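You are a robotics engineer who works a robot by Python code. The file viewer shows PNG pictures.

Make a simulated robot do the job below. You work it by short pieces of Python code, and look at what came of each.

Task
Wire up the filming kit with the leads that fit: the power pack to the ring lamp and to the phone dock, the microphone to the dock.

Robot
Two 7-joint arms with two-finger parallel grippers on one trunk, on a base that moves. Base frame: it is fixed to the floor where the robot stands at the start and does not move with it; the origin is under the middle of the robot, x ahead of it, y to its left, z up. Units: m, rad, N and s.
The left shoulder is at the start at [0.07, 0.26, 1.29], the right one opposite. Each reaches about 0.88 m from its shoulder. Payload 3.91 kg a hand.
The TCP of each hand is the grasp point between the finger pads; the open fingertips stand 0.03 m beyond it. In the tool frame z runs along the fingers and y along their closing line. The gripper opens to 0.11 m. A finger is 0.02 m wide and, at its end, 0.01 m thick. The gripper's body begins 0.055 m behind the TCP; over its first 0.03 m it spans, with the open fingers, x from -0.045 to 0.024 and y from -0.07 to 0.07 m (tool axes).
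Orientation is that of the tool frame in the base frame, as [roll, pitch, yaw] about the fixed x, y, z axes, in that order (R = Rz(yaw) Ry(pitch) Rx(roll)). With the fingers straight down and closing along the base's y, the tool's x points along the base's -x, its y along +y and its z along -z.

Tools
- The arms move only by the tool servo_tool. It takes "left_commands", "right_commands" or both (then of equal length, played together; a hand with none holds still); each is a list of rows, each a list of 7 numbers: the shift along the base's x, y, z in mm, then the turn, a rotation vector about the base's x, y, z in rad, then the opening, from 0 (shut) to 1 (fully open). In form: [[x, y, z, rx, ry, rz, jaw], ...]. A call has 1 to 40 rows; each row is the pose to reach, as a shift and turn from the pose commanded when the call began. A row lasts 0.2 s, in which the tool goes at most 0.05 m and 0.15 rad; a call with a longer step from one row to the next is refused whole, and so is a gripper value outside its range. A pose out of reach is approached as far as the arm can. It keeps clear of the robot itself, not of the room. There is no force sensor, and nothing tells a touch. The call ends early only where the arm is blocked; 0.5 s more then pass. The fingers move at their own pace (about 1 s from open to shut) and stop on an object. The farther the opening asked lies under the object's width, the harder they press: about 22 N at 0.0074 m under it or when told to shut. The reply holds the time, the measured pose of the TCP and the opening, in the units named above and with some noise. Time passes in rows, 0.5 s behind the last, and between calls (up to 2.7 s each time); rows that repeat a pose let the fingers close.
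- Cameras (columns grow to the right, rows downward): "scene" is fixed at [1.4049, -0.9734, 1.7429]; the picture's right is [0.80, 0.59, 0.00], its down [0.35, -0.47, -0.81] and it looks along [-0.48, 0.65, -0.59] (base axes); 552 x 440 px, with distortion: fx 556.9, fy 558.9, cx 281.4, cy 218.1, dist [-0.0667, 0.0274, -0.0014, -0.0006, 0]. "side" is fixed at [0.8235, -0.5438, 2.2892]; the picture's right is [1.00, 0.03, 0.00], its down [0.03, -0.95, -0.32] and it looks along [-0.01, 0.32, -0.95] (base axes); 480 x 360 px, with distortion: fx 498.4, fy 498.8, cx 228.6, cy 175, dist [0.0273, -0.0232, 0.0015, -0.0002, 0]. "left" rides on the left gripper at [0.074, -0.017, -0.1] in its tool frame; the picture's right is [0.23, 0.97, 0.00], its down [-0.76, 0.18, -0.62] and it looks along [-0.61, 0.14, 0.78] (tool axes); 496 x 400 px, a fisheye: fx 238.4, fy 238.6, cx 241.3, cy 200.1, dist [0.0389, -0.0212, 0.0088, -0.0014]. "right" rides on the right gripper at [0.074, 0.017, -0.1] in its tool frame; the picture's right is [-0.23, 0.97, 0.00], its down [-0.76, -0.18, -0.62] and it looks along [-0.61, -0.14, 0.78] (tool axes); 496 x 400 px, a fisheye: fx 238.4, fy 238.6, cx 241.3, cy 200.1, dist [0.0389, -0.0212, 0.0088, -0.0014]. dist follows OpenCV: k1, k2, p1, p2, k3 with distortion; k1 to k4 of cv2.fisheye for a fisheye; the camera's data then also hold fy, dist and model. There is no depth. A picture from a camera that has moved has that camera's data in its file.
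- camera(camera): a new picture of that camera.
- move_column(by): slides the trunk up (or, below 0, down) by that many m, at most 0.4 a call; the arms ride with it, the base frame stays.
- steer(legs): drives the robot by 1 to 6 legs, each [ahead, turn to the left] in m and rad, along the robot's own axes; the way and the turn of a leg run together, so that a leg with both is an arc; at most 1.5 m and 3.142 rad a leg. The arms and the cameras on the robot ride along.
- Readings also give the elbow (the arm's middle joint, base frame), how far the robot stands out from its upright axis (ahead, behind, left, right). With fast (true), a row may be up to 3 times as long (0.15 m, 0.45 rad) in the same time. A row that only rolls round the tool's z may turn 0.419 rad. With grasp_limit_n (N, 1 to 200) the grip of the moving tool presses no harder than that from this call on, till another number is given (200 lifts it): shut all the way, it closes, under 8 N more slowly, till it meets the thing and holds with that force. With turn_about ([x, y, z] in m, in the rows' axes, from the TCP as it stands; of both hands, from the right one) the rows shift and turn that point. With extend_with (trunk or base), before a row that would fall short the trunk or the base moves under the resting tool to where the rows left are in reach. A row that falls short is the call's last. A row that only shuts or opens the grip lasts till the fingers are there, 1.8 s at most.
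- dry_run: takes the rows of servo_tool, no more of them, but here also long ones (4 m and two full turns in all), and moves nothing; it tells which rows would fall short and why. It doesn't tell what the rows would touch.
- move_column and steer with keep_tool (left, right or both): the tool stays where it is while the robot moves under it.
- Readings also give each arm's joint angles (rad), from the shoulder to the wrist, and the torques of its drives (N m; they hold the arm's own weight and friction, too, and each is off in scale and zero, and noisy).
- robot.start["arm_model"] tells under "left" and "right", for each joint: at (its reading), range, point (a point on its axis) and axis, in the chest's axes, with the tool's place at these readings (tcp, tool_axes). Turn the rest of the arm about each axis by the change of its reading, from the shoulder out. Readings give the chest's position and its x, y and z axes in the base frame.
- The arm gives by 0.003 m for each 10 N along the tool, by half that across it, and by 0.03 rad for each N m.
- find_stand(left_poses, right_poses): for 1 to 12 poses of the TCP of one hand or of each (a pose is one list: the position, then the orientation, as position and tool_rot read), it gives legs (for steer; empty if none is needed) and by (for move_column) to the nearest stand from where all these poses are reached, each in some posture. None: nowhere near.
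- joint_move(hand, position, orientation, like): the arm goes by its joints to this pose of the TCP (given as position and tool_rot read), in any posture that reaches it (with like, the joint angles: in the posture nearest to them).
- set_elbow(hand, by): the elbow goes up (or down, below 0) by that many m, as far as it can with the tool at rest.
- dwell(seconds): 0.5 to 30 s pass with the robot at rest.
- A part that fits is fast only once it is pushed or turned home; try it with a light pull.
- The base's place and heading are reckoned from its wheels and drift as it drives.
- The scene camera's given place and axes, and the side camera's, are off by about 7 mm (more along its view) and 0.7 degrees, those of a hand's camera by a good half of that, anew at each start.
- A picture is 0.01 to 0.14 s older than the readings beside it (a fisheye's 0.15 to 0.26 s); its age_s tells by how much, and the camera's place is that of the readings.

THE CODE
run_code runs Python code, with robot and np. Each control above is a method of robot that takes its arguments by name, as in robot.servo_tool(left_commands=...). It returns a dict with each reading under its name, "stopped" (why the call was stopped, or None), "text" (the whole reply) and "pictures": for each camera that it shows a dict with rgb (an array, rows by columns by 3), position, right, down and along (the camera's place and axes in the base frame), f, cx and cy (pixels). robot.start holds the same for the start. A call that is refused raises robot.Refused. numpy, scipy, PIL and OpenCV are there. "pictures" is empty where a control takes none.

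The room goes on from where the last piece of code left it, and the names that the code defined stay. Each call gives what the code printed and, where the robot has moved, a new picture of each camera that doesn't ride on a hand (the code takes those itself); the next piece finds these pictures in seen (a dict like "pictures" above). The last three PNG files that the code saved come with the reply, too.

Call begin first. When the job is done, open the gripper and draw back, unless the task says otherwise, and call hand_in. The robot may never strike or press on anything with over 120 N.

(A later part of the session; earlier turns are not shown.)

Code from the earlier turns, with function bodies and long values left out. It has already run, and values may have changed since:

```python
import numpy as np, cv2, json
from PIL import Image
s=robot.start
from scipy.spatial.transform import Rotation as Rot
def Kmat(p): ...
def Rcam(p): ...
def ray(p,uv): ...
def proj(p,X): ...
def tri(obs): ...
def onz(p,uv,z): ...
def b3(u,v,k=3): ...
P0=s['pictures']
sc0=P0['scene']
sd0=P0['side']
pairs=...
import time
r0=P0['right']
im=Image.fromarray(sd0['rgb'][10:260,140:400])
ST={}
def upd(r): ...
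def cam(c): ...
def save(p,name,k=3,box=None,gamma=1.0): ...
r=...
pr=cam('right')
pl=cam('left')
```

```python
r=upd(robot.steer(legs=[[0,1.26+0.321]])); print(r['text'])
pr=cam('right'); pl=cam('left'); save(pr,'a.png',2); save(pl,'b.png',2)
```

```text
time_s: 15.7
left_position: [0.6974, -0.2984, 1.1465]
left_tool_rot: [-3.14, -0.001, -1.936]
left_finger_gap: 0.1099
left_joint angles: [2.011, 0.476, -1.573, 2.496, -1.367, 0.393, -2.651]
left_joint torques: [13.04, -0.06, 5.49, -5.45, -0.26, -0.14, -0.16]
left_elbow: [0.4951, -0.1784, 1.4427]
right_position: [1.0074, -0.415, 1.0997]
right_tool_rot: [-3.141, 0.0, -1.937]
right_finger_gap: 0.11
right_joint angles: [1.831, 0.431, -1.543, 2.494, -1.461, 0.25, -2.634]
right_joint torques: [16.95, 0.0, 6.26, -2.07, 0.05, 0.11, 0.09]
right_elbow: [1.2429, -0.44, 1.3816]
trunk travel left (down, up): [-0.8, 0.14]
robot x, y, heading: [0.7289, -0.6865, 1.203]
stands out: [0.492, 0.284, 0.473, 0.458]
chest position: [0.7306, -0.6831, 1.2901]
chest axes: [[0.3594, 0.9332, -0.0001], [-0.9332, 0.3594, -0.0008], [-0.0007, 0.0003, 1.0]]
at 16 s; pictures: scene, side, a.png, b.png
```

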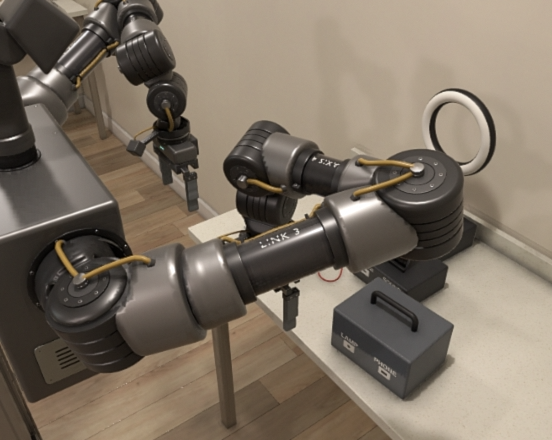

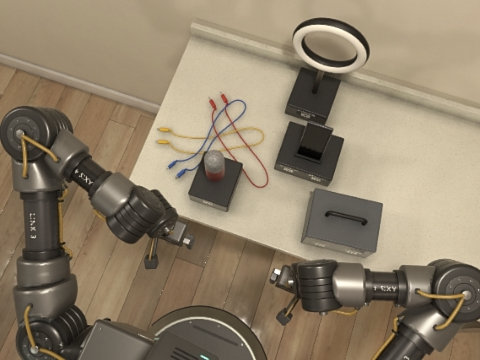

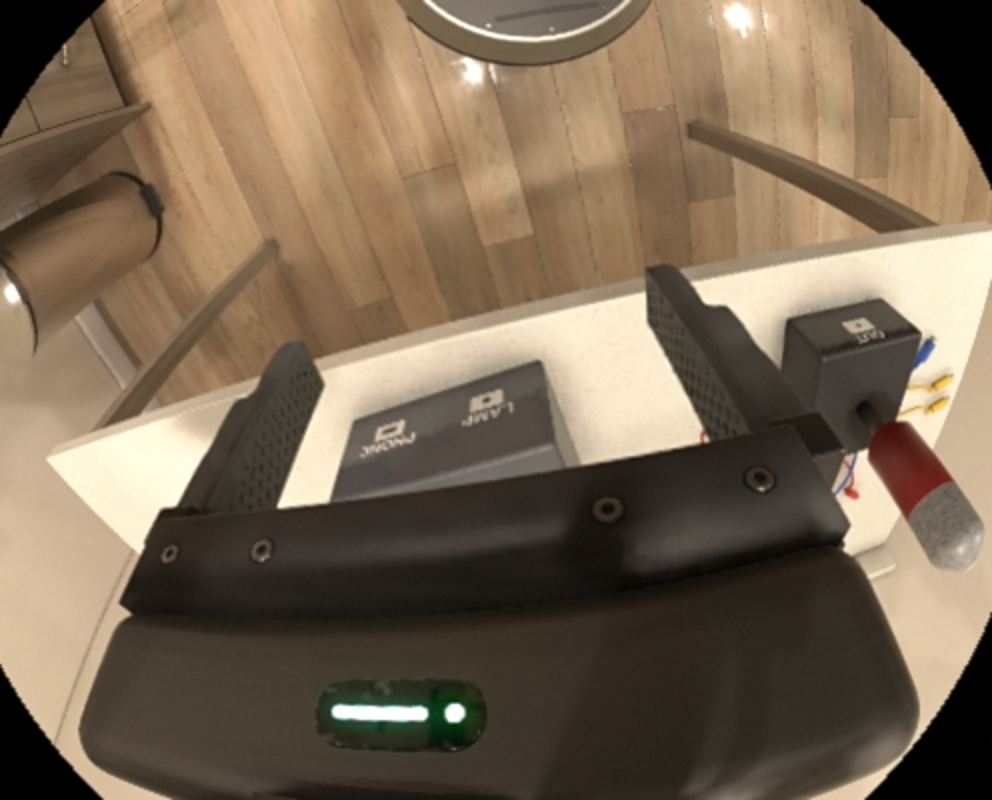

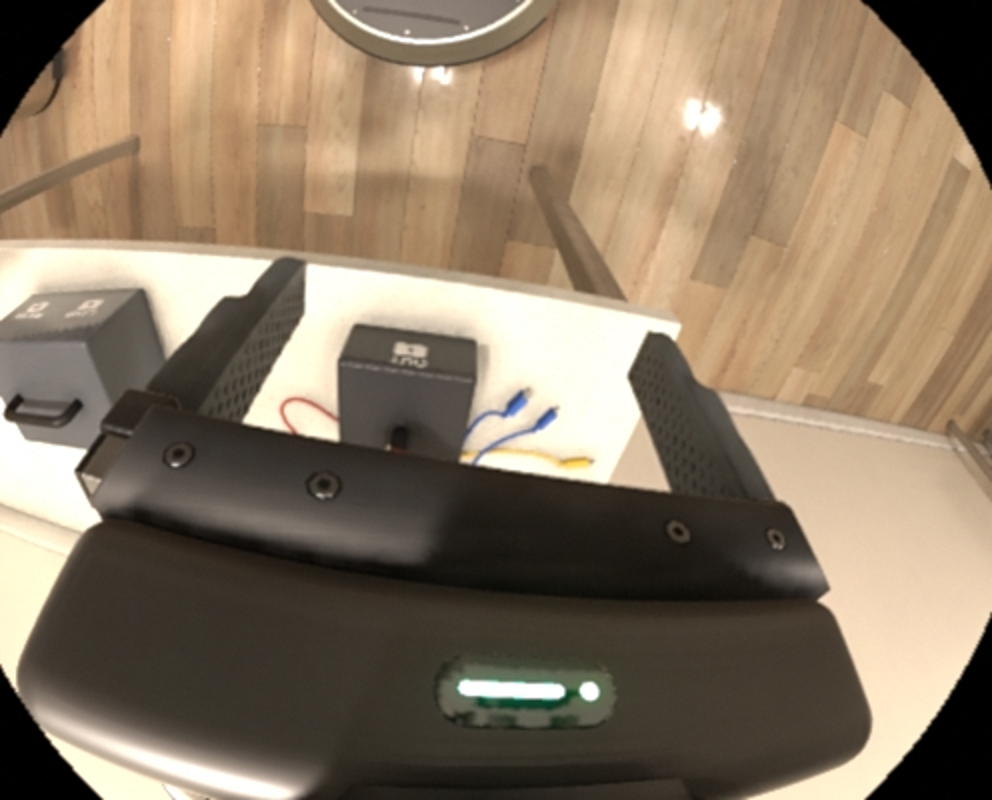

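```python
TH=np.radians(-17.8); RT=Rot.from_euler('z',TH).as_matrix()   # table -> base
def T2B(x): return np.array(x,float)@RT.T
def B2T(x): return np.array(x,float)@RT
def ori(psi,tilt=0,roll=0):
    # table frame; psi = azimuth of tool -x (deg), tilt = fingers swing toward it; roll about that horizontal axis
    return Rot.from_euler('z',psi,degrees=True).as_matrix()@Rot.from_euler('x',roll,degrees=True).as_matrix()@Rot.from_euler('y',-tilt,degrees=True).as_matrix()@np.diag([-1.,1,-1])
def meas(h,r=None):
    r=r or ST
    return B2T(r[h+'_position']), RT.T@Rot.from_euler('xyz',r[h+'_tool_rot']).as_matrix()
def camT(p):
    q=dict(p)
    for k in('position','right','down','along'): q[k]=B2T(p[k])
    return q
AM=s['arm_model']
def fk(h,q,r=None):
    r=r or ST; m=AM[h]; R=np.eye(3); t=np.zeros(3); pts=[];axs=[]
    for i in range(7):
        p=R@np.array(m['point'][i])+t; a=R@np.array(m['axis'][i]); a/=np.linalg.norm(a)
        pts.append(p);axs.append(a)
        Ri=Rot.from_rotvec(a*(q[i]-m['at'][i])).as_matrix()
        R=Ri@R; t=Ri@(t-p)+p
    pts.append(R@np.array(m['tcp'])+t)
    Rt=R@np.array(m['tool_axes']).T
    C=RT.T@np.array(r['chest axes']).T; c=B2T(r['chest position'])
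    return np.array(pts)@C.T+c, C@Rt, np.array(axs)@C.T
for h in('left','right'):
    P,Rr,_=fk(h,ST[h+'_joint angles']); print(P,Rr,meas(h))
L=[]
for i in range(8):
    r=robot.camera(camera='right'); p=r['pictures']['right']
    L.append(r['right_position']+r['right_tool_rot']+list(p['position'])+list(p['along'])+[r['time_s']]+r['robot x, y, heading']+r['chest position'])
print(np.array(L))
print(r['text'])
print(type(r['right_position'][0]),repr(r['right_tool_rot']),repr(p['along'][0]))
```

```text
[[ 0.7209 -0.3467  1.29  ]
 [ 0.6487 -0.3426  1.29  ]
 [ 0.602  -0.2485  1.3329]
 [ 0.521  -0.0176  1.4392]
 [ 0.7395 -0.096   1.408 ]
 [ 0.755  -0.0707  1.3364]
 [ 0.755  -0.0707  1.2814]
 [ 0.7552 -0.0708  1.1464]] [[-0.0559 -0.9985  0.001 ]
 [-0.9985  0.0559 -0.0008]
 [ 0.0008 -0.0011 -1.    ]] (array([ 0.7552, -0.0709,  1.1465]), array([[-0.0545, -0.9985,  0.0015],
       [-0.9985,  0.0545, -0.0011],
       [ 0.001 , -0.0016, -1.    ]]))
[[ 1.0959 -0.3681  1.2903]
 [ 1.1682 -0.3722  1.2904]
 [ 1.2211 -0.2754  1.317 ]
 [ 1.3174 -0.0357  1.3831]
 [ 1.0941 -0.1038  1.3662]
 [ 1.0857 -0.0865  1.291 ]
 [ 1.0856 -0.0865  1.236 ]
 [ 1.0856 -0.0865  1.101 ]] [[-0.055  -0.9985 -0.0002]
 [-0.9985  0.055   0.0005]
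 [-0.0004  0.0002 -1.    ]] (array([ 1.086 , -0.0872,  1.0997]), array([[-0.0555, -0.9985,  0.0006],
       [-0.9985,  0.0555, -0.    ],
       [ 0.    , -0.0006, -1.    ]]))
Traceback (most recent call last):
  File "code7", line 32, in <module>
    L.append(r['right_position']+r['right_tool_rot']+list(p['position'])+list(p['along'])+[r['time_s']]+r['robot x, y, heading']+r['chest position'])
             ~^^^^^^^^^^^^^^^^^^
KeyError: 'right_position'
at 16 s; pictures: none, as the robot has not moved
```

```python
print(r.keys(), r['text'])
L=[]
for i in range(6):
    r=upd(robot.dwell(seconds=0.5)); p=robot.camera(camera='right')['pictures']['right']; p2=robot.camera(camera='right')['pictures']['right']
    L.append(list(r['right_position'])+list(r['right_tool_rot'])+list(p['position'])+list(p['along'])+list(p2['position'])+[r['time_s']])
    print(r['robot x, y, heading'],r['chest position'],r['right_joint angles'],r['right_joint torques'],np.abs(p['rgb'].astype(int)-p2['rgb']).mean())
print(np.array(L)); print(np.array(L).std(0))
print(repr(p['along'][0]))
```

```text
dict_keys(['stopped', 'text', 'taken', 'pictures']) taken
[0.729, -0.6864, 1.203] [0.7311, -0.6832, 1.2901] [1.831, 0.431, -1.543, 2.494, -1.461, 0.25, -2.634] [16.78, -0.19, 6.72, -2.02, 0.01, 0.19, 0.03] 10.289037298387097
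[0.729, -0.6864, 1.203] [0.7311, -0.6859, 1.2898] [1.831, 0.431, -1.543, 2.494, -1.461, 0.25, -2.634] [16.76, -0.52, 6.21, -1.93, -0.02, 0.01, 0.08] 8.280218413978494
[0.7289, -0.6864, 1.203] [0.7312, -0.686, 1.2898] [1.831, 0.431, -1.543, 2.494, -1.461, 0.25, -2.634] [16.22, -0.26, 6.32, -1.42, 0.03, 0.07, 0.0] 0.8767573924731182
[0.7289, -0.6865, 1.203] [0.7312, -0.686, 1.2898] [1.831, 0.431, -1.543, 2.494, -1.461, 0.25, -2.634] [16.53, -0.15, 6.22, -1.51, -0.02, 0.01, -0.04] 2.9145362903225807
[0.7289, -0.6865, 1.203] [0.7311, -0.686, 1.2898] [1.831, 0.431, -1.543, 2.494, -1.461, 0.25, -2.634] [16.75, -0.68, 6.42, -2.17, 0.0, 0.06, 0.11] 1.604489247311828
[0.7289, -0.6864, 1.203] [0.7311, -0.686, 1.2898] [1.831, 0.431, -1.543, 2.494, -1.461, 0.25, -2.634] [16.45, -0.08, 6.13, -1.87, 0.04, 0.09, 0.12] 1.3160030241935483
[[ 1.0084 -0.4158  1.1012 -3.141   0.     -1.939   0.9665 -0.4795  1.2014  0.3497  0.5148 -0.7828  0.9665 -0.4795  1.2014 16.2   ]
 [ 1.0088 -0.416   1.1012  3.14    0.     -1.939   0.9669 -0.4797  1.2014  0.3498  0.5146 -0.7829  0.9669 -0.4797  1.2014 16.7   ]
 [ 1.0089 -0.416   1.1011  3.14    0.     -1.939   0.9669 -0.4797  1.2014  0.3497  0.5146 -0.7829  0.9669 -0.4797  1.2014 17.2   ]
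 [ 1.0088 -0.416   1.1011  3.14    0.     -1.939   0.9669 -0.4797  1.2013  0.3496  0.5147 -0.7829  0.9669 -0.4797  1.2013 17.7   ]
 [ 1.0088 -0.416   1.1011  3.14    0.     -1.939   0.9669 -0.4797  1.2014  0.3496  0.5147 -0.7829  0.9669 -0.4797  1.2014 18.2   ]
 [ 1.0088 -0.416   1.1011  3.14    0.     -1.939   0.9669 -0.4797  1.2014  0.3497  0.5146 -0.7829  0.9669 -0.4797  1.2014 18.8   ]]
[0.0002 0.0001 0.     2.3408 0.     0.     0.0001 0.0001 0.     0.0001 0.0001 0.     0.0001 0.0001 0.     0.8788]
np.float64(0.3497)
at 19 s; pictures: scene, side
```

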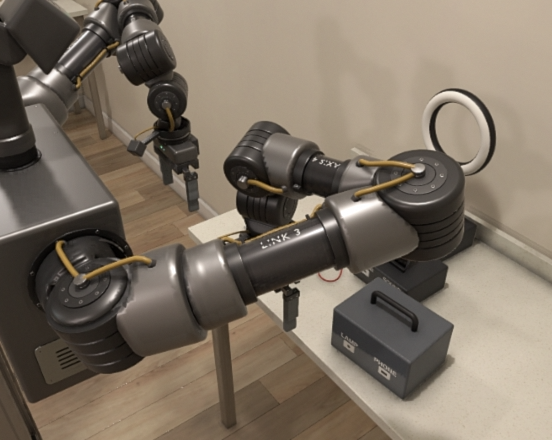

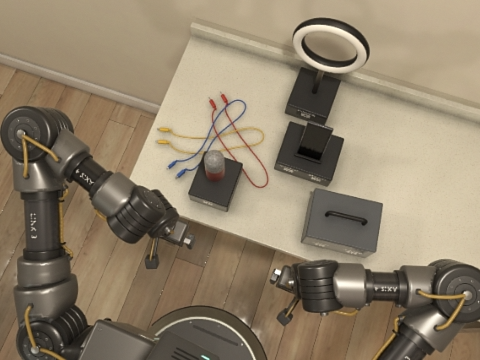

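```python
from scipy.spatial.transform import Slerp
CMD={h:list(meas(h))+[1.0] for h in('left','right')}
def mkrows(h,wps,v=0.03,w=0.1):
    p0,R0,j0=CMD[h]; out=[]; p,R,j=p0,R0,j0
    for wp in wps:
        p1=np.array(wp[0],float) if wp[0] is not None else p
        R1=wp[1] if len(wp)>1 and wp[1] is not None else R
        j1=wp[2] if len(wp)>2 and wp[2] is not None else j
        rv=Rot.from_matrix(R1@R.T).as_rotvec()
        n=int(max(1,np.ceil(np.linalg.norm(p1-p)/v-1e-9),np.ceil(np.linalg.norm(rv)/w-1e-9)))
        for i in range(1,n+1):
            out.append((p+(p1-p)*i/n,Rot.from_rotvec(rv*i/n).as_matrix()@R,j1))
        p,R,j=p1,R1,j1
    return out
def torows(base,poses):
    p0,R0,_=base
    return [[float(x) for x in list(T2B(p-p0)*1000)+list(T2B(Rot.from_matrix(R@R0.T).as_rotvec()))+[j]] for p,R,j in poses]
def dry(h,wps,v=0.15,w=0.4):
    rows=torows(CMD[h],mkrows(h,wps,v,w))
    r=robot.dry_run(**{h+'_commands':rows}); return r['text']
def err(h):
    p,R=meas(h); return (p-CMD[h][0])*1000, np.degrees(Rot.from_matrix(R@CMD[h][1].T).as_rotvec())
def move(h,wps,v=0.03,w=0.1,hold=1,quiet=False,**kw):
    poses=mkrows(h,wps,v,w); poses+= [poses[-1]]*hold
    while poses:
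        # keep each call's total turn well under pi
        ch=[]
        for q in poses[:40]:
            if np.linalg.norm(Rot.from_matrix(q[1]@CMD[h][1].T).as_rotvec())>2.6: break
            ch.append(q)
        poses=poses[len(ch):]
        r=upd(robot.servo_tool(**{h+'_commands':torows(CMD[h],ch)},**kw))
        CMD[h]=list(ch[-1])
        if r['stopped']:
            print(r['text']); CMD[h]=list(meas(h))+[ch[-1][2]]; return False
    if not quiet:
        e=err(h); print(h,'at',meas(h)[0],'err mm',e[0].round(1),'deg',e[1].round(2),'gap',ST[h+'_finger_gap'],'q',ST[h+'_joint angles'],'t',ST['time_s'])
    return True
PICS=[]
def shot(h,n=1):
    ps=[robot.camera(camera=h)['pictures'][h] for i in range(n)]
    p=camT(ps[-1]); p['hand']=h; p['tool']=meas(h) if h in CMD else None; p['id']=len(PICS); p['gap']=ST.get(h+'_finger_gap')
    PICS.append(p); return p
sc0T=camT(sc0); sd0T=camT(sd0)
KP={k:B2T(tri([(sc0,b3(*a)),(sd0,b3(*b))])[0]) for k,(a,b) in pairs.items()}
for k in KP: print(k,KP[k])
def overlay(p,pts,name,k=3,box=None,gamma=1.0,segs=None):
    a=p['rgb']; box=box or (0,0,a.shape[1],a.shape[0]); box=[int(x) for x in box]
    a=cv2.copyMakeBorder(a,200,200,200,200,cv2.BORDER_CONSTANT)[box[1]+200:box[3]+200,box[0]+200:box[2]+200]
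    if gamma!=1: a=(255*(a/255.)**gamma).astype(np.uint8)
    a=np.ascontiguousarray(cv2.resize(a,None,fx=k,fy=k,interpolation=cv2.INTER_CUBIC))
    f=lambda X:((proj(p,X)-box[:2]+.5)*k-.5)
    for X in pts:
        if (np.array(X)-p['position'])@p['along']<=0: continue
        u=f(X); cv2.drawMarker(a,(int(round(u[0])),int(round(u[1]))),(0,255,0),cv2.MARKER_CROSS,9,1)
    for A,B in (segs or []):
        X=np.linspace(A,B,12)
        if ((X-p['position'])@p['along']).min()<=0: continue
        cv2.polylines(a,[np.round(f(X)*16).astype(np.int32)],False,(0,255,0),1,cv2.LINE_AA,4)
    if name: Image.fromarray(a).save(name)
    return a
a=shot('right'); b=shot('left')
overlay(a,KP.values(),'a.png',2); overlay(b,KP.values(),'b.png',2)
print(dry('right',[([1.13,-0.04,0.95],ori(90,30))]))
print(dry('left',[([0.74,-0.03,0.95],ori(90,30))]))
```

```text
table corner [0.4961 0.0208 0.8184]
table back [0.488  0.6238 0.8156]
mic FL [0.6975 0.0752 0.8913]
mic FR [0.8186 0.0745 0.8994]
mic BR [0.8149 0.2144 0.893 ]
pack FL [1.0502 0.0503 0.9404]
pack FR [1.2425 0.0815 0.9402]
pack BR [1.228  0.2207 0.9399]
pack BL [1.0391 0.1988 0.9415]
dock FL [0.9113 0.2511 0.906 ]
dock BR [1.076  0.3892 0.9038]
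lamp BR [1.0137 0.5758 0.9016]
lamp FR [1.0098 0.4443 0.8934]
red1 [0.6501 0.3972 0.8305]
red2 [0.6796 0.4272 0.8303]
yel1 [0.5486 0.2177 0.8308]
blue [0.6037 0.1579 0.8302]
mictop [0.7622 0.136  1.0853]
right hand would fall short: row 1 (row 1: joint 3, 4 at its end (1 is at the shoulder); short by 0.009 m and 0.035 rad; another posture of the arm reaches the last pose; with extend_with the robot looks for a place from which the rows are in reach)
left hand would fall short: row 1, 2 (row 1: joint 3, 4 at its end (1 is at the shoulder); short by 0.061 m and 0.175 rad; another posture of the arm reaches the last pose; with extend_with the robot looks for a place from which the rows are in reach)
at 19 s; pictures: scene, side, a.png, b.png
```

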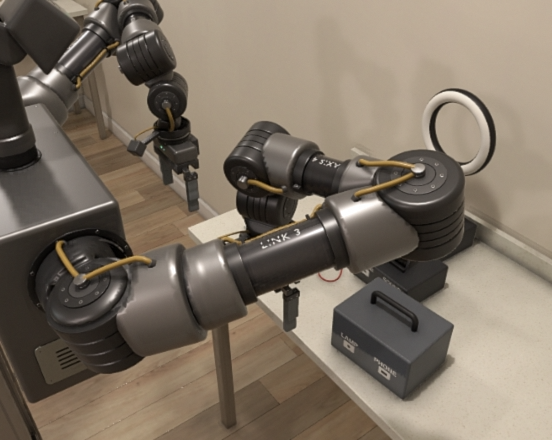

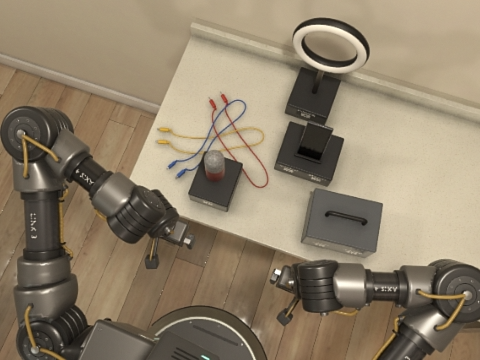

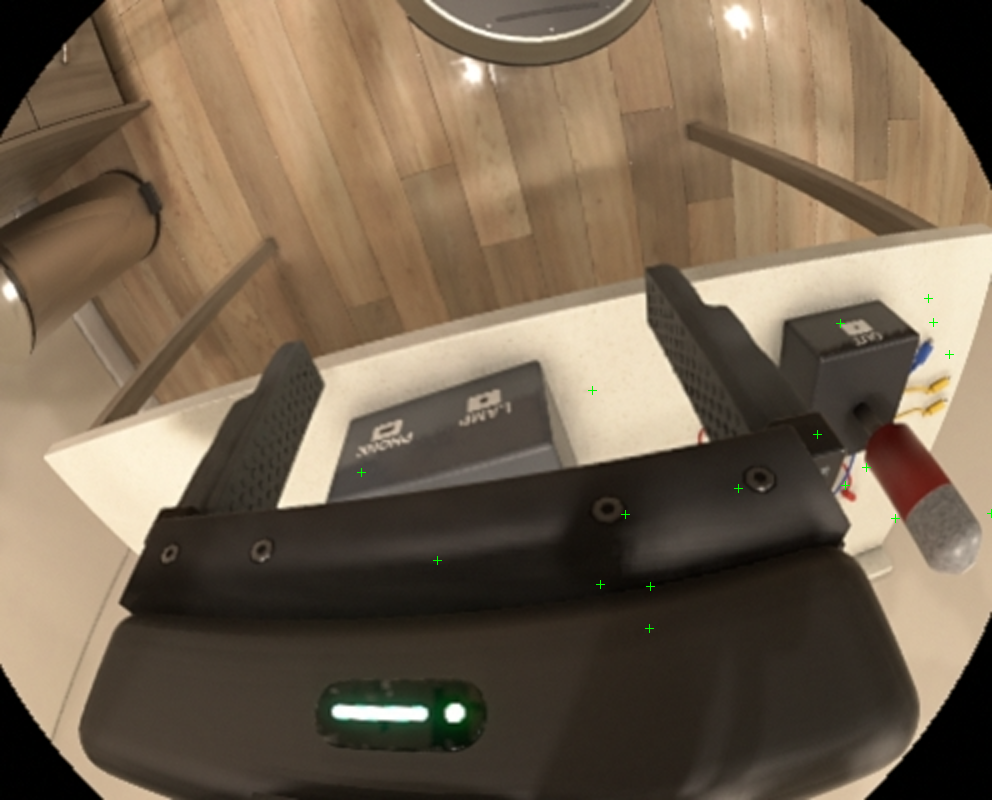

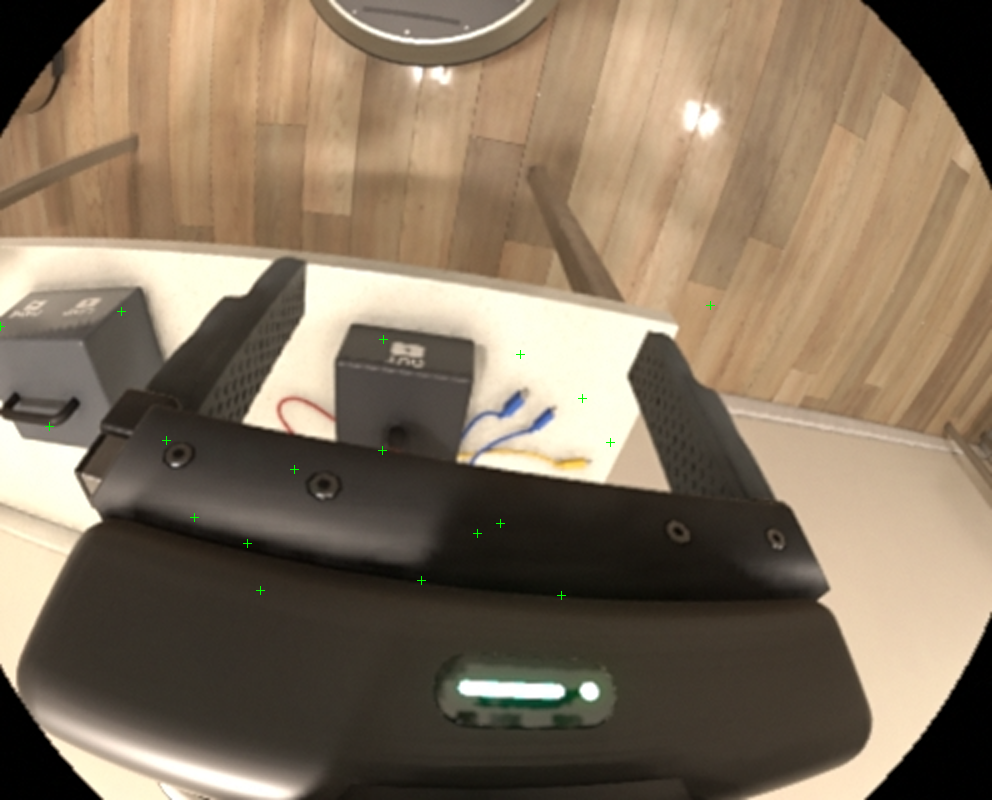

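```python
b2=lambda u,v:b3(u,v,2)
print('mic FR',tri([(a,b2(820,351)),(b,b2(336,363))]),KP['mic FR'])
print('mic FL',tri([(a,b2(918,334)),(b,b2(473,376))]),KP['mic FL'])
print('pack FL',tri([(a,b2(554,441)),(b,b2(87,340))]),KP['pack FL'])
print('pack FL bottom',tri([(a,b2(539,362)),(b,b2(140,288))]))
print('mic sock',tri([(a,b2(857,327)),(b,b2(408,350))]))
print('lamp sock',tri([(a,b2(484,400)),(b,b2(87,303))]))
print('phone sock',tri([(a,b2(387,430)),(b,b2(33,305))]))
print('corner',onz(b,b2(674,337),0.82), 'other corner',onz(a,b2(46,457),0.82))
from scipy.optimize import least_squares
def ik(h,p,R,q0,r=None,wq=1e-3):
    rg=np.array(AM[h]['range'])
    def f(q):
        P,Rt,_=fk(h,q,r)
        return np.r_[P[-1]-p,0.3*Rot.from_matrix(Rt@R.T).as_rotvec(),wq*(q-q0)]
    q0=np.clip(q0,rg[:,0]+1e-3,rg[:,1]-1e-3)
    o=least_squares(f,q0,bounds=(rg[:,0],rg[:,1]),max_nfev=60)
    return o.x,np.linalg.norm(o.fun[:6])
def margin(h,q):
    rg=np.array(AM[h]['range']); return np.minimum(q-rg[:,0],rg[:,1]-q)
def iks(h,p,R,n=20,r=None,seed=0):
    rs=np.random.RandomState(seed); rg=np.array(AM[h]['range']); out=[]
    for i in range(n):
        q,e=ik(h,np.array(p),R,rs.uniform(rg[:,0],rg[:,1]),r,1e-4)
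        if e<1e-3: out.append(q)
    return out
t=time.time()
for q in sorted(iks('right',[1.15,0.04,0.88],ori(90,25),25),key=lambda q:-margin('right',q).min()): print(q.round(2),margin('right',q).min().round(2),fk('right',q)[0][3])
print(time.time()-t)
```

```text
mic FR (array([0.8528, 0.0844, 0.9227]), [2.45, 2.39]) [0.8186 0.0745 0.8994]
mic FL (array([0.7383, 0.0855, 0.9231]), [1.0, 1.06]) [0.6975 0.0752 0.8913]
pack FL (array([1.084, 0.072, 0.959]), [0.2, 0.15]) [1.0502 0.0503 0.9404]
pack FL bottom (array([1.0853, 0.0693, 0.864 ]), [0.09, 0.08])
mic sock (array([0.7959, 0.0834, 0.8981]), [0.16, 0.16])
lamp sock (array([1.1349, 0.0716, 0.8968]), [0.5, 0.41])
phone sock (array([1.2247, 0.0787, 0.8982]), [0.53, 0.43])
corner [0.5221 0.0666 0.82  ] other corner [1.8621 0.0413 0.82  ]
[ 0.08  0.07 -0.21  2.06  0.12 -1.69  0.05] 0.31 [ 1.1925 -0.3162  0.9156]
[ 0.11  0.16 -0.36  2.06  0.41 -1.7  -0.07] 0.31 [ 1.2234 -0.3069  0.9203]
[ 0.12  0.17 -0.37  2.06  0.43 -1.7  -0.07] 0.31 [ 1.2248 -0.3063  0.9207]
[ 0.14  0.21 -0.45  2.05  0.58 -1.71 -0.13] 0.3 [ 1.2399 -0.2985  0.9248]
[ 0.14  0.21 -0.46  2.05  0.58 -1.71 -0.13] 0.3 [ 1.2401 -0.2984  0.9249]
[ 1.1   0.64 -1.51  2.01 -1.34 -0.85  2.74] 0.13 [ 1.3885 -0.1008  1.1451]
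[ 0.15 -0.3   0.37  2.03 -0.98 -1.74  0.47] 0.1 [ 1.0742 -0.2875  0.9331]
[ 0.15 -0.31  0.39  2.03 -1.01 -1.74  0.48] 0.09 [ 1.0712 -0.2854  0.9344]
[ 0.97  0.63 -1.32  2.   -1.47 -0.89  2.71] 0.0 [ 1.3846 -0.1161  1.1144]
3.6124613285064697
at 19 s; pictures: none, as the robot has not moved
```

```python
for h,p,R in [('right',[1.17,0.0,0.98],ori(90,15)),('right',[1.17,0.0,0.96],ori(90,25)),('right',[1.17,0.02,0.93],ori(90,10)),('right',[1.0,0.15,1.05],ori(90,10)),('right',[1.0,0.25,1.15],ori(90,0)),
   ('left',[0.79,0.0,0.98],ori(90,15)),('left',[0.79,0.02,0.93],ori(90,10)),('left',[0.62,0.2,1.05],ori(90,0)),('left',[0.62,0.2,1.05],ori(180,0)),('left',[0.62,0.2,0.9],ori(238,0))]:
    q,e=ik(h,np.array(p),R,np.array(ST[h+'_joint angles']))
    print(h,p,q.round(2),round(e,4),dry(h,[(p,R)]))
```

```text
right [1.17, 0.0, 0.98] [ 1.58  0.6  -1.81  2.33 -1.47 -0.43 -3.  ] 0.0211 right hand would fall short: row 2 (row 2: joint 5, 7 at its end (1 is at the shoulder); short by 0.04 m and 0.052 rad; the last pose is in reach with the trunk moved by 0.05 m; with extend_with the robot looks for a place from which the rows are in reach)
right [1.17, 0.0, 0.96] [ 1.49  0.62 -1.84  2.36 -1.47 -0.71 -3.  ] 0.0086 right hand would fall short: row 2 (row 2: joint 5, 7 at its end (1 is at the shoulder); short by 0.015 m and 0.035 rad; the last pose is in reach with the trunk moved by -0.05 m; with extend_with the robot looks for a place from which the rows are in reach)
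right [1.17, 0.02, 0.93] [ 1.91  0.24 -2.57  2.16 -0.72 -0.36 -3.  ] 0.042 right hand would fall short: row 2 (row 2: joint 7 at its end (1 is at the shoulder); short by 0.095 m and 0.087 rad; another posture of the arm reaches the last pose; with extend_with the robot looks for a place from which the rows are in reach)
right [1.0, 0.15, 1.05] [ 2.14 -0.14 -2.57  1.61 -0.51  0.34 -3.  ] 0.01 right hand would fall short: row 2 (row 2: joint 3, 7 at its end (1 is at the shoulder); short by 0.022 m and 0.017 rad; another posture of the arm reaches the last pose; with extend_with the robot looks for a place from which the rows are in reach)
right [1.0, 0.25, 1.15] [ 2.18 -0.15 -2.57  1.23 -0.5   0.8  -3.  ] 0.0776 right hand would fall short: row 2, 3 (row 2: joint 3, 7 at its end (1 is at the shoulder); short by 0.056 m and 0.0 rad; another posture of the arm reaches the last pose; with extend_with the robot looks for a place from which the rows are in reach)
left [0.79, 0.0, 0.98] [ 1.64  0.3  -1.89  2.27 -1.42 -0.37 -2.68] 0.0 every row is in reach
left [0.79, 0.02, 0.93] [ 1.56  0.33 -1.95  2.06 -1.27 -0.36 -2.94] 0.0 every row is in reach
left [0.62, 0.2, 1.05] [ 2.14  0.31 -2.57  1.81 -0.76  0.22 -3.  ] 0.128 left hand would fall short: row 1, 2, 3 (row 1: joint 7 at its end (1 is at the shoulder); short by 0.022 m and 0.0 rad; another posture of the arm reaches the last pose; with extend_with the robot looks for a place from which the rows are in reach)
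left [0.62, 0.2, 1.05] [ 1.79  0.54 -1.94  1.29 -1.37  0.25 -2.34] 0.0 every row is in reach
left [0.62, 0.2, 0.9] [ 1.44  0.51 -1.8   1.1  -1.26  0.03 -1.46] 0.0 every row is in reach
at 19 s; pictures: scene, side
```

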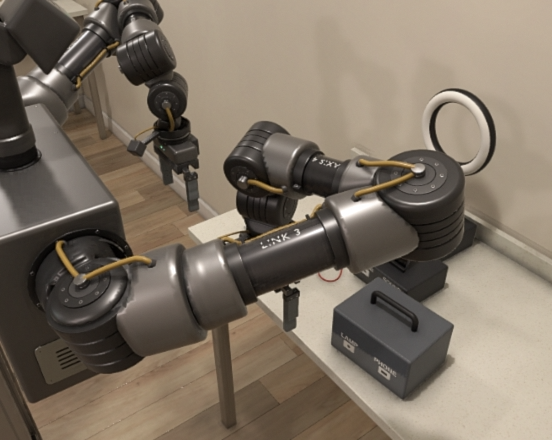

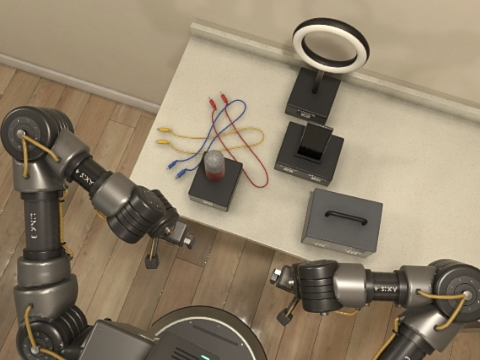

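```python
def sh(h,n=2):
    upd(robot.dwell(seconds=0.5)); return shot(h,n)
move('left',[([0.79,-0.02,1.05],ori(92,10)),([0.79,-0.005,0.98],ori(92,18))]); a=sh('left')
print(dry('left',[([0.80,0.02,0.93],ori(90,25))]))
move('left',[([0.80,0.02,0.93],ori(90,25))]); b=sh('left')
save(a,'a.png',2.5,(0,0,496,300)); save(b,'b.png',2.5,(0,0,496,300)); print(a['id'],b['id'])
```

```text
left at [ 0.7895 -0.0085  0.9815] err mm [-0.5 -3.5  1.5] deg [-0.24  0.02  0.04] gap 0.1099 q [1.778, 0.183, -2.112, 2.32, -1.236, -0.433, -2.532] t 20.8
every row is in reach
left at [0.8012 0.0181 0.9311] err mm [ 1.2 -1.9  1.1] deg [ 0.38 -0.08  0.16] gap 0.1099 q [1.641, 0.129, -2.19, 2.185, -1.25, -0.667, -2.588] t 22.4
2 3
at 23 s; pictures: scene, side, a.png, b.png
```

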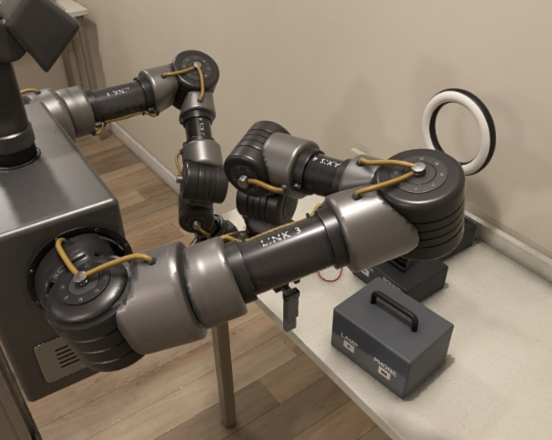

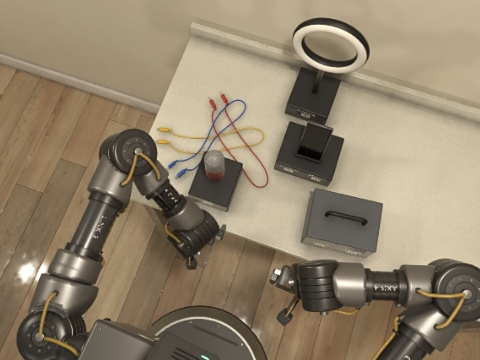

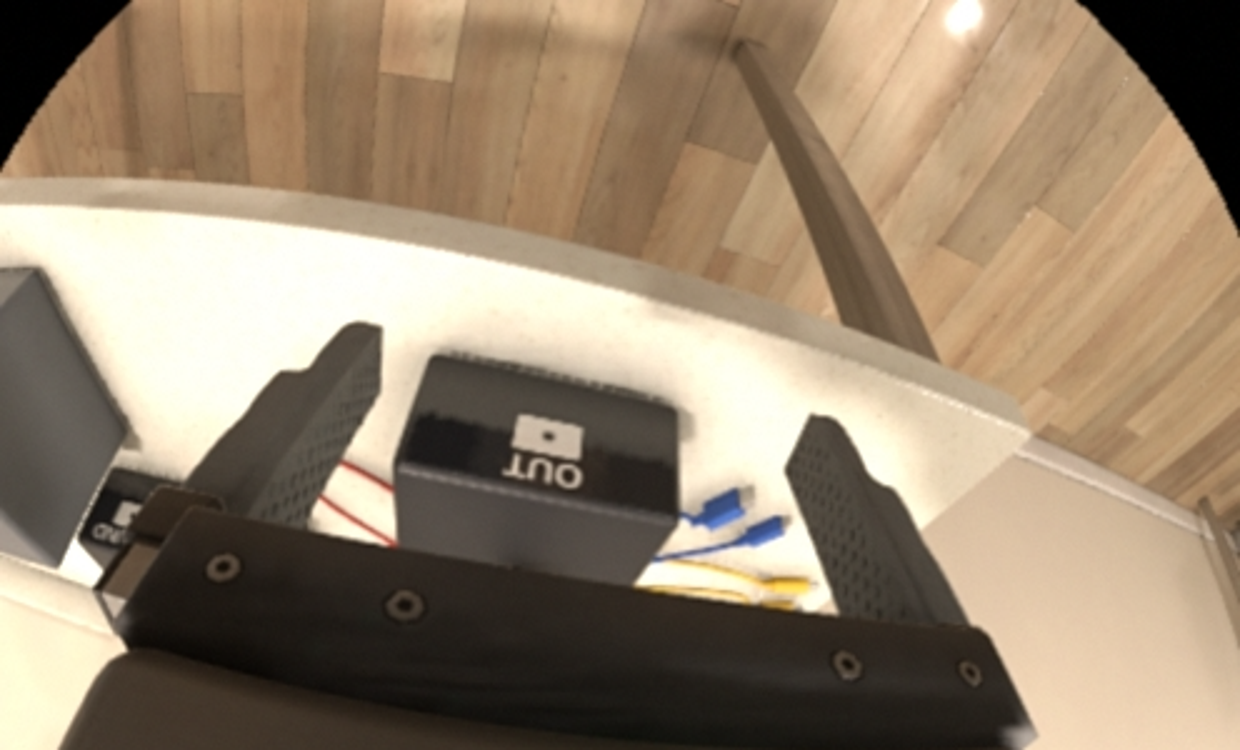

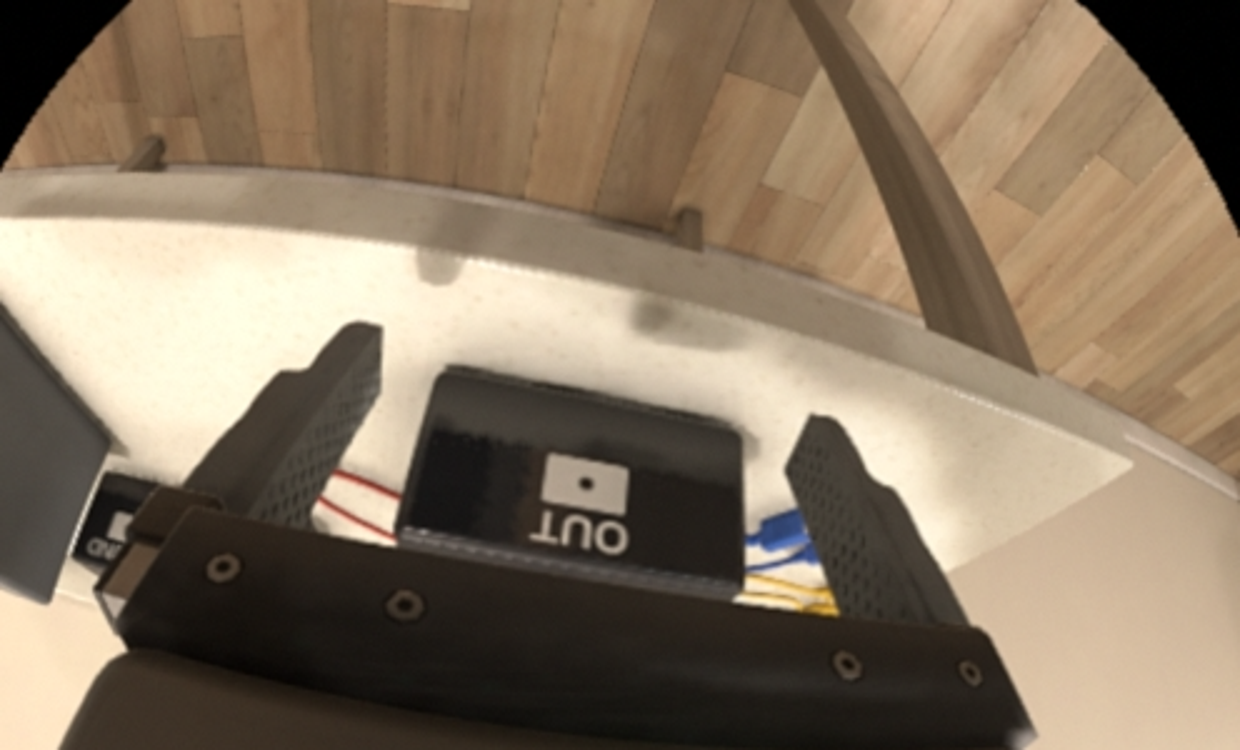

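```python
move('left',[([0.79,-0.01,0.99],ori(110,15))]); sh('left')
move('left',[([0.74,0.0,0.97],ori(92,15,15))]); sh('left')
move('left',[([0.74,-0.02,1.05],ori(95,10))]); sh('left')
for p,R in [([1.13,-0.01,1.0],ori(75,15)),([1.15,0.0,0.95],ori(70,25)),([1.22,0.0,0.96],ori(60,20)),([1.10,0.0,0.93],ori(80,25))]:
    print(dry('right',[(p,R)]))
```

```text
left at [ 0.7897 -0.0094  0.991 ] err mm [-0.3  0.6  1. ] deg [ 0.02 -0.2  -0.14] gap 0.1099 q [1.841, 0.136, -2.131, 2.285, -1.206, -0.283, -2.229] t 24.4
left at [0.7396 0.0003 0.9696] err mm [-0.4  0.3 -0.4] deg [-0.04 -0.17  0.  ] gap 0.1099 q [1.805, 0.12, -2.231, 2.241, -1.285, -0.274, -2.59] t 26.4
left at [ 0.7409 -0.021   1.0507] err mm [ 0.9 -1.   0.7] deg [ 0.09 -0.03  0.12] gap 0.1099 q [2.012, 0.387, -2.091, 2.436, -1.133, -0.131, -2.615] t 28.4
every row is in reach
every row is in reach
every row is in reach
every row is in reach
at 29 s; pictures: scene, side
```

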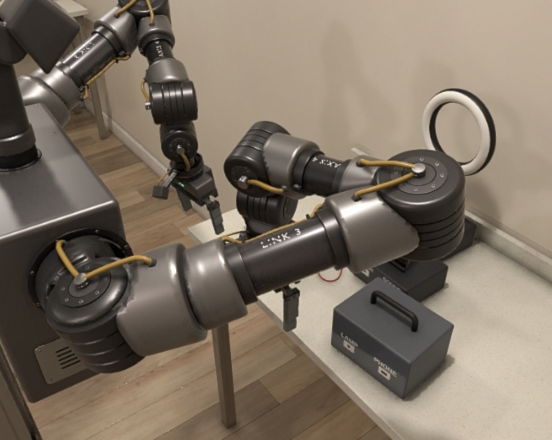

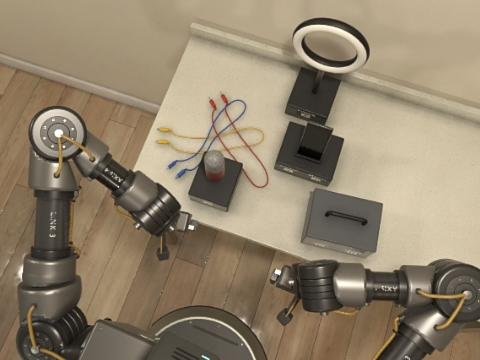

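```python
move('right',[([1.13,-0.01,1.0],ori(75,15))]); a=sh('right')
move('right',[([1.20,-0.01,0.96],ori(68,20))]); b=sh('right')
move('right',[([1.14,-0.005,0.935],ori(80,25))]); c=sh('right')
for x,n in((a,'a'),(b,'b'),(c,'c')): save(x,n+'.png',2.5,(0,0,496,300)); print(x['id'])
```

```text
right at [ 1.13   -0.0104  0.9984] err mm [-0.  -0.4 -1.6] deg [-0.26 -0.14  0.08] gap 0.11 q [1.803, 0.414, -2.058, 2.316, -1.262, -0.328, -2.658] t 30.4
right at [ 1.2009 -0.0106  0.9589] err mm [ 0.9 -0.6 -1.1] deg [-0.02 -0.03  0.13] gap 0.11 q [1.717, 0.565, -2.159, 2.316, -1.262, -0.557, -2.672] t 32.0
right at [ 1.138  -0.005   0.9346] err mm [-2.   0.  -0.4] deg [-0.07  0.04  0.07] gap 0.11 q [1.646, 0.367, -2.175, 2.302, -1.285, -0.714, -2.66] t 33.8
7
8
9
at 34 s; pictures: scene, side, a.png, b.png, c.png
```

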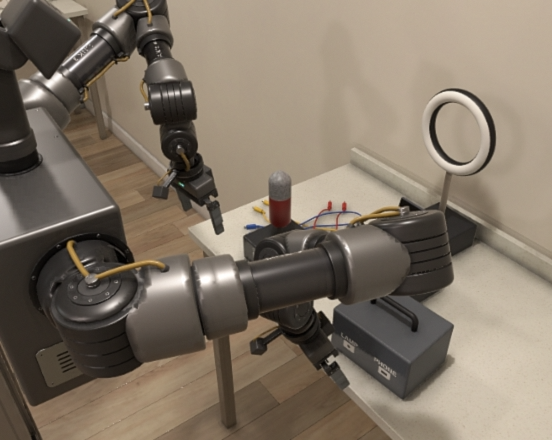

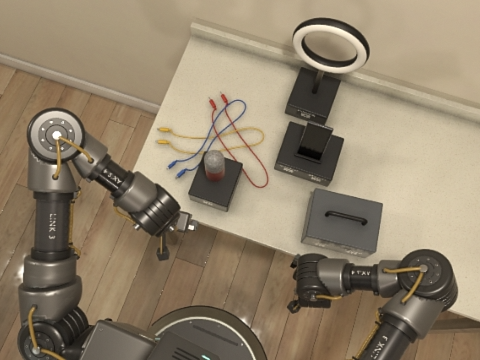

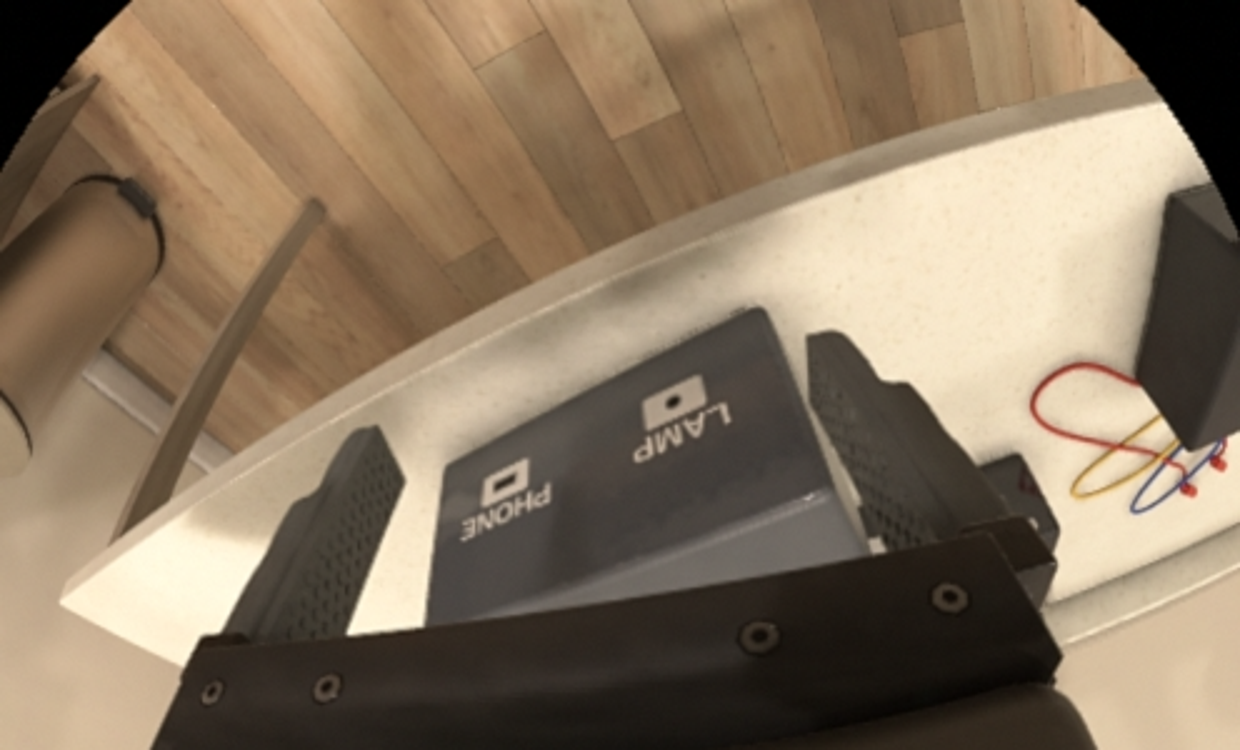

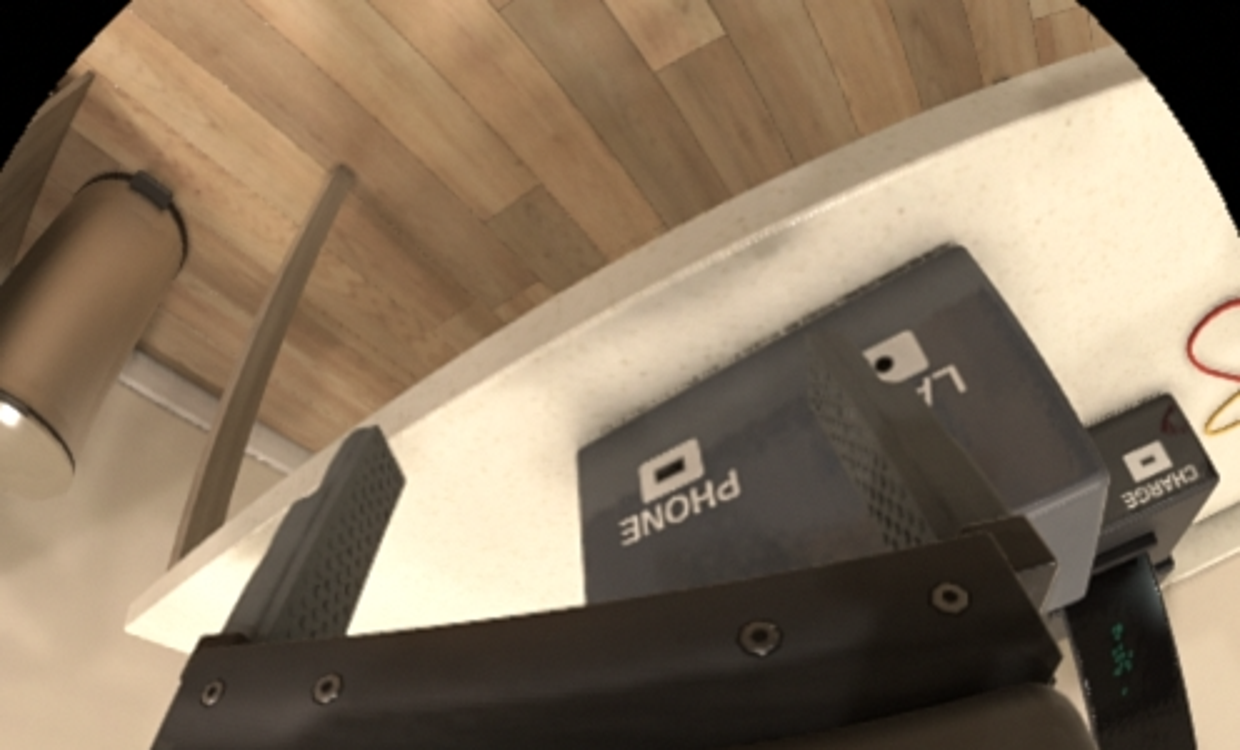

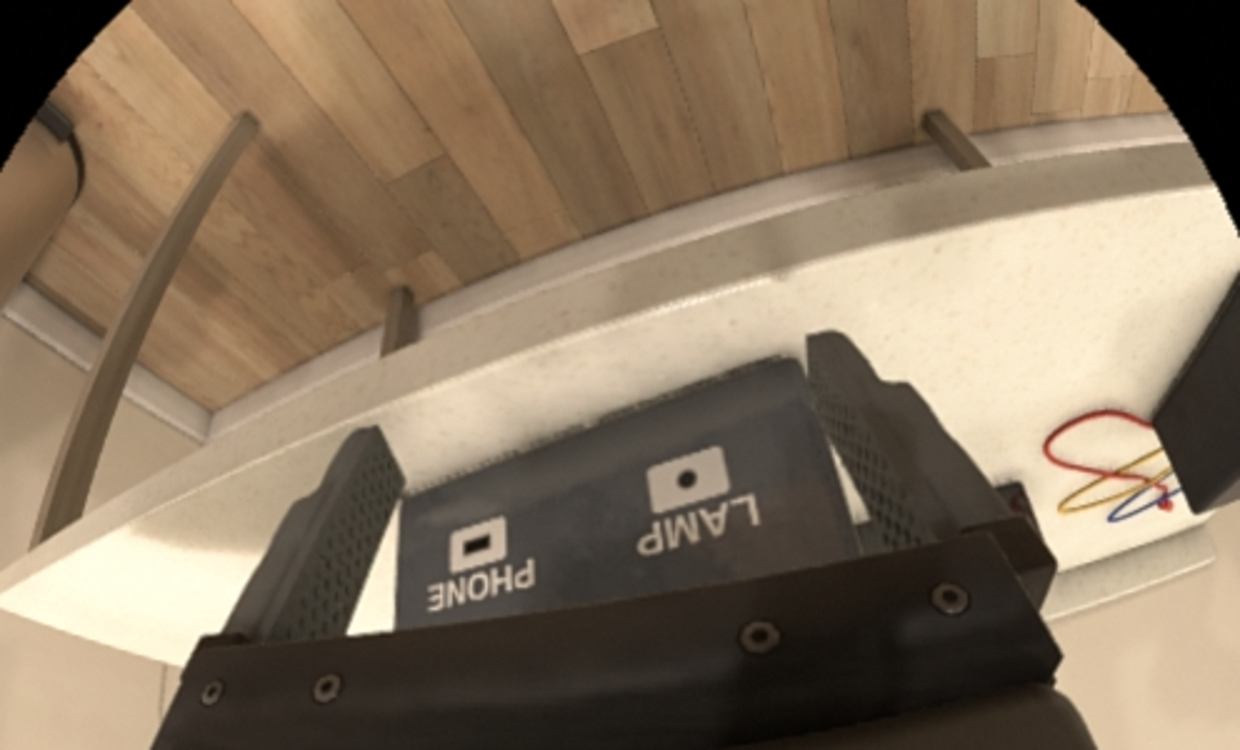

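```python
wps=[([1.10,-0.02,1.04],ori(80,15)),([0.985,0.03,1.04],ori(85,20))]
print(dry('right',wps+[([0.985,0.13,0.99],ori(85,20))]))
move('right',wps); a=sh('right')
move('right',[([0.985,0.13,0.99],ori(85,20))]); b=sh('right')
move('right',[([0.975,0.15,0.95],ori(80,20))]); c=sh('right')
for x,n in((a,'a'),(b,'b'),(c,'c')): save(x,n+'.png',2.5,(0,0,496,300)); print(x['id'])
```

```text
every row is in reach
right at [0.985  0.0318 1.0411] err mm [0.  1.8 1.1] deg [-0.13 -0.08 -0.05] gap 0.11 q [1.927, 0.033, -1.99, 2.086, -1.208, -0.188, -2.67] t 36.8
right at [0.986  0.1288 0.9875] err mm [ 1.  -1.2 -2.5] deg [-0.13 -0.08 -0.05] gap 0.11 q [1.864, -0.005, -2.196, 1.693, -0.967, -0.124, -3.009] t 38.7
right at [0.975  0.1488 0.9499] err mm [-0.  -1.2 -0.1] deg [-0.24 -0.04  0.31] gap 0.11 q [1.766, -0.068, -2.229, 1.52, -0.956, -0.117, -3.004] t 40.3
10
11
12
at 41 s; pictures: scene, side, a.png, b.png, c.png
```

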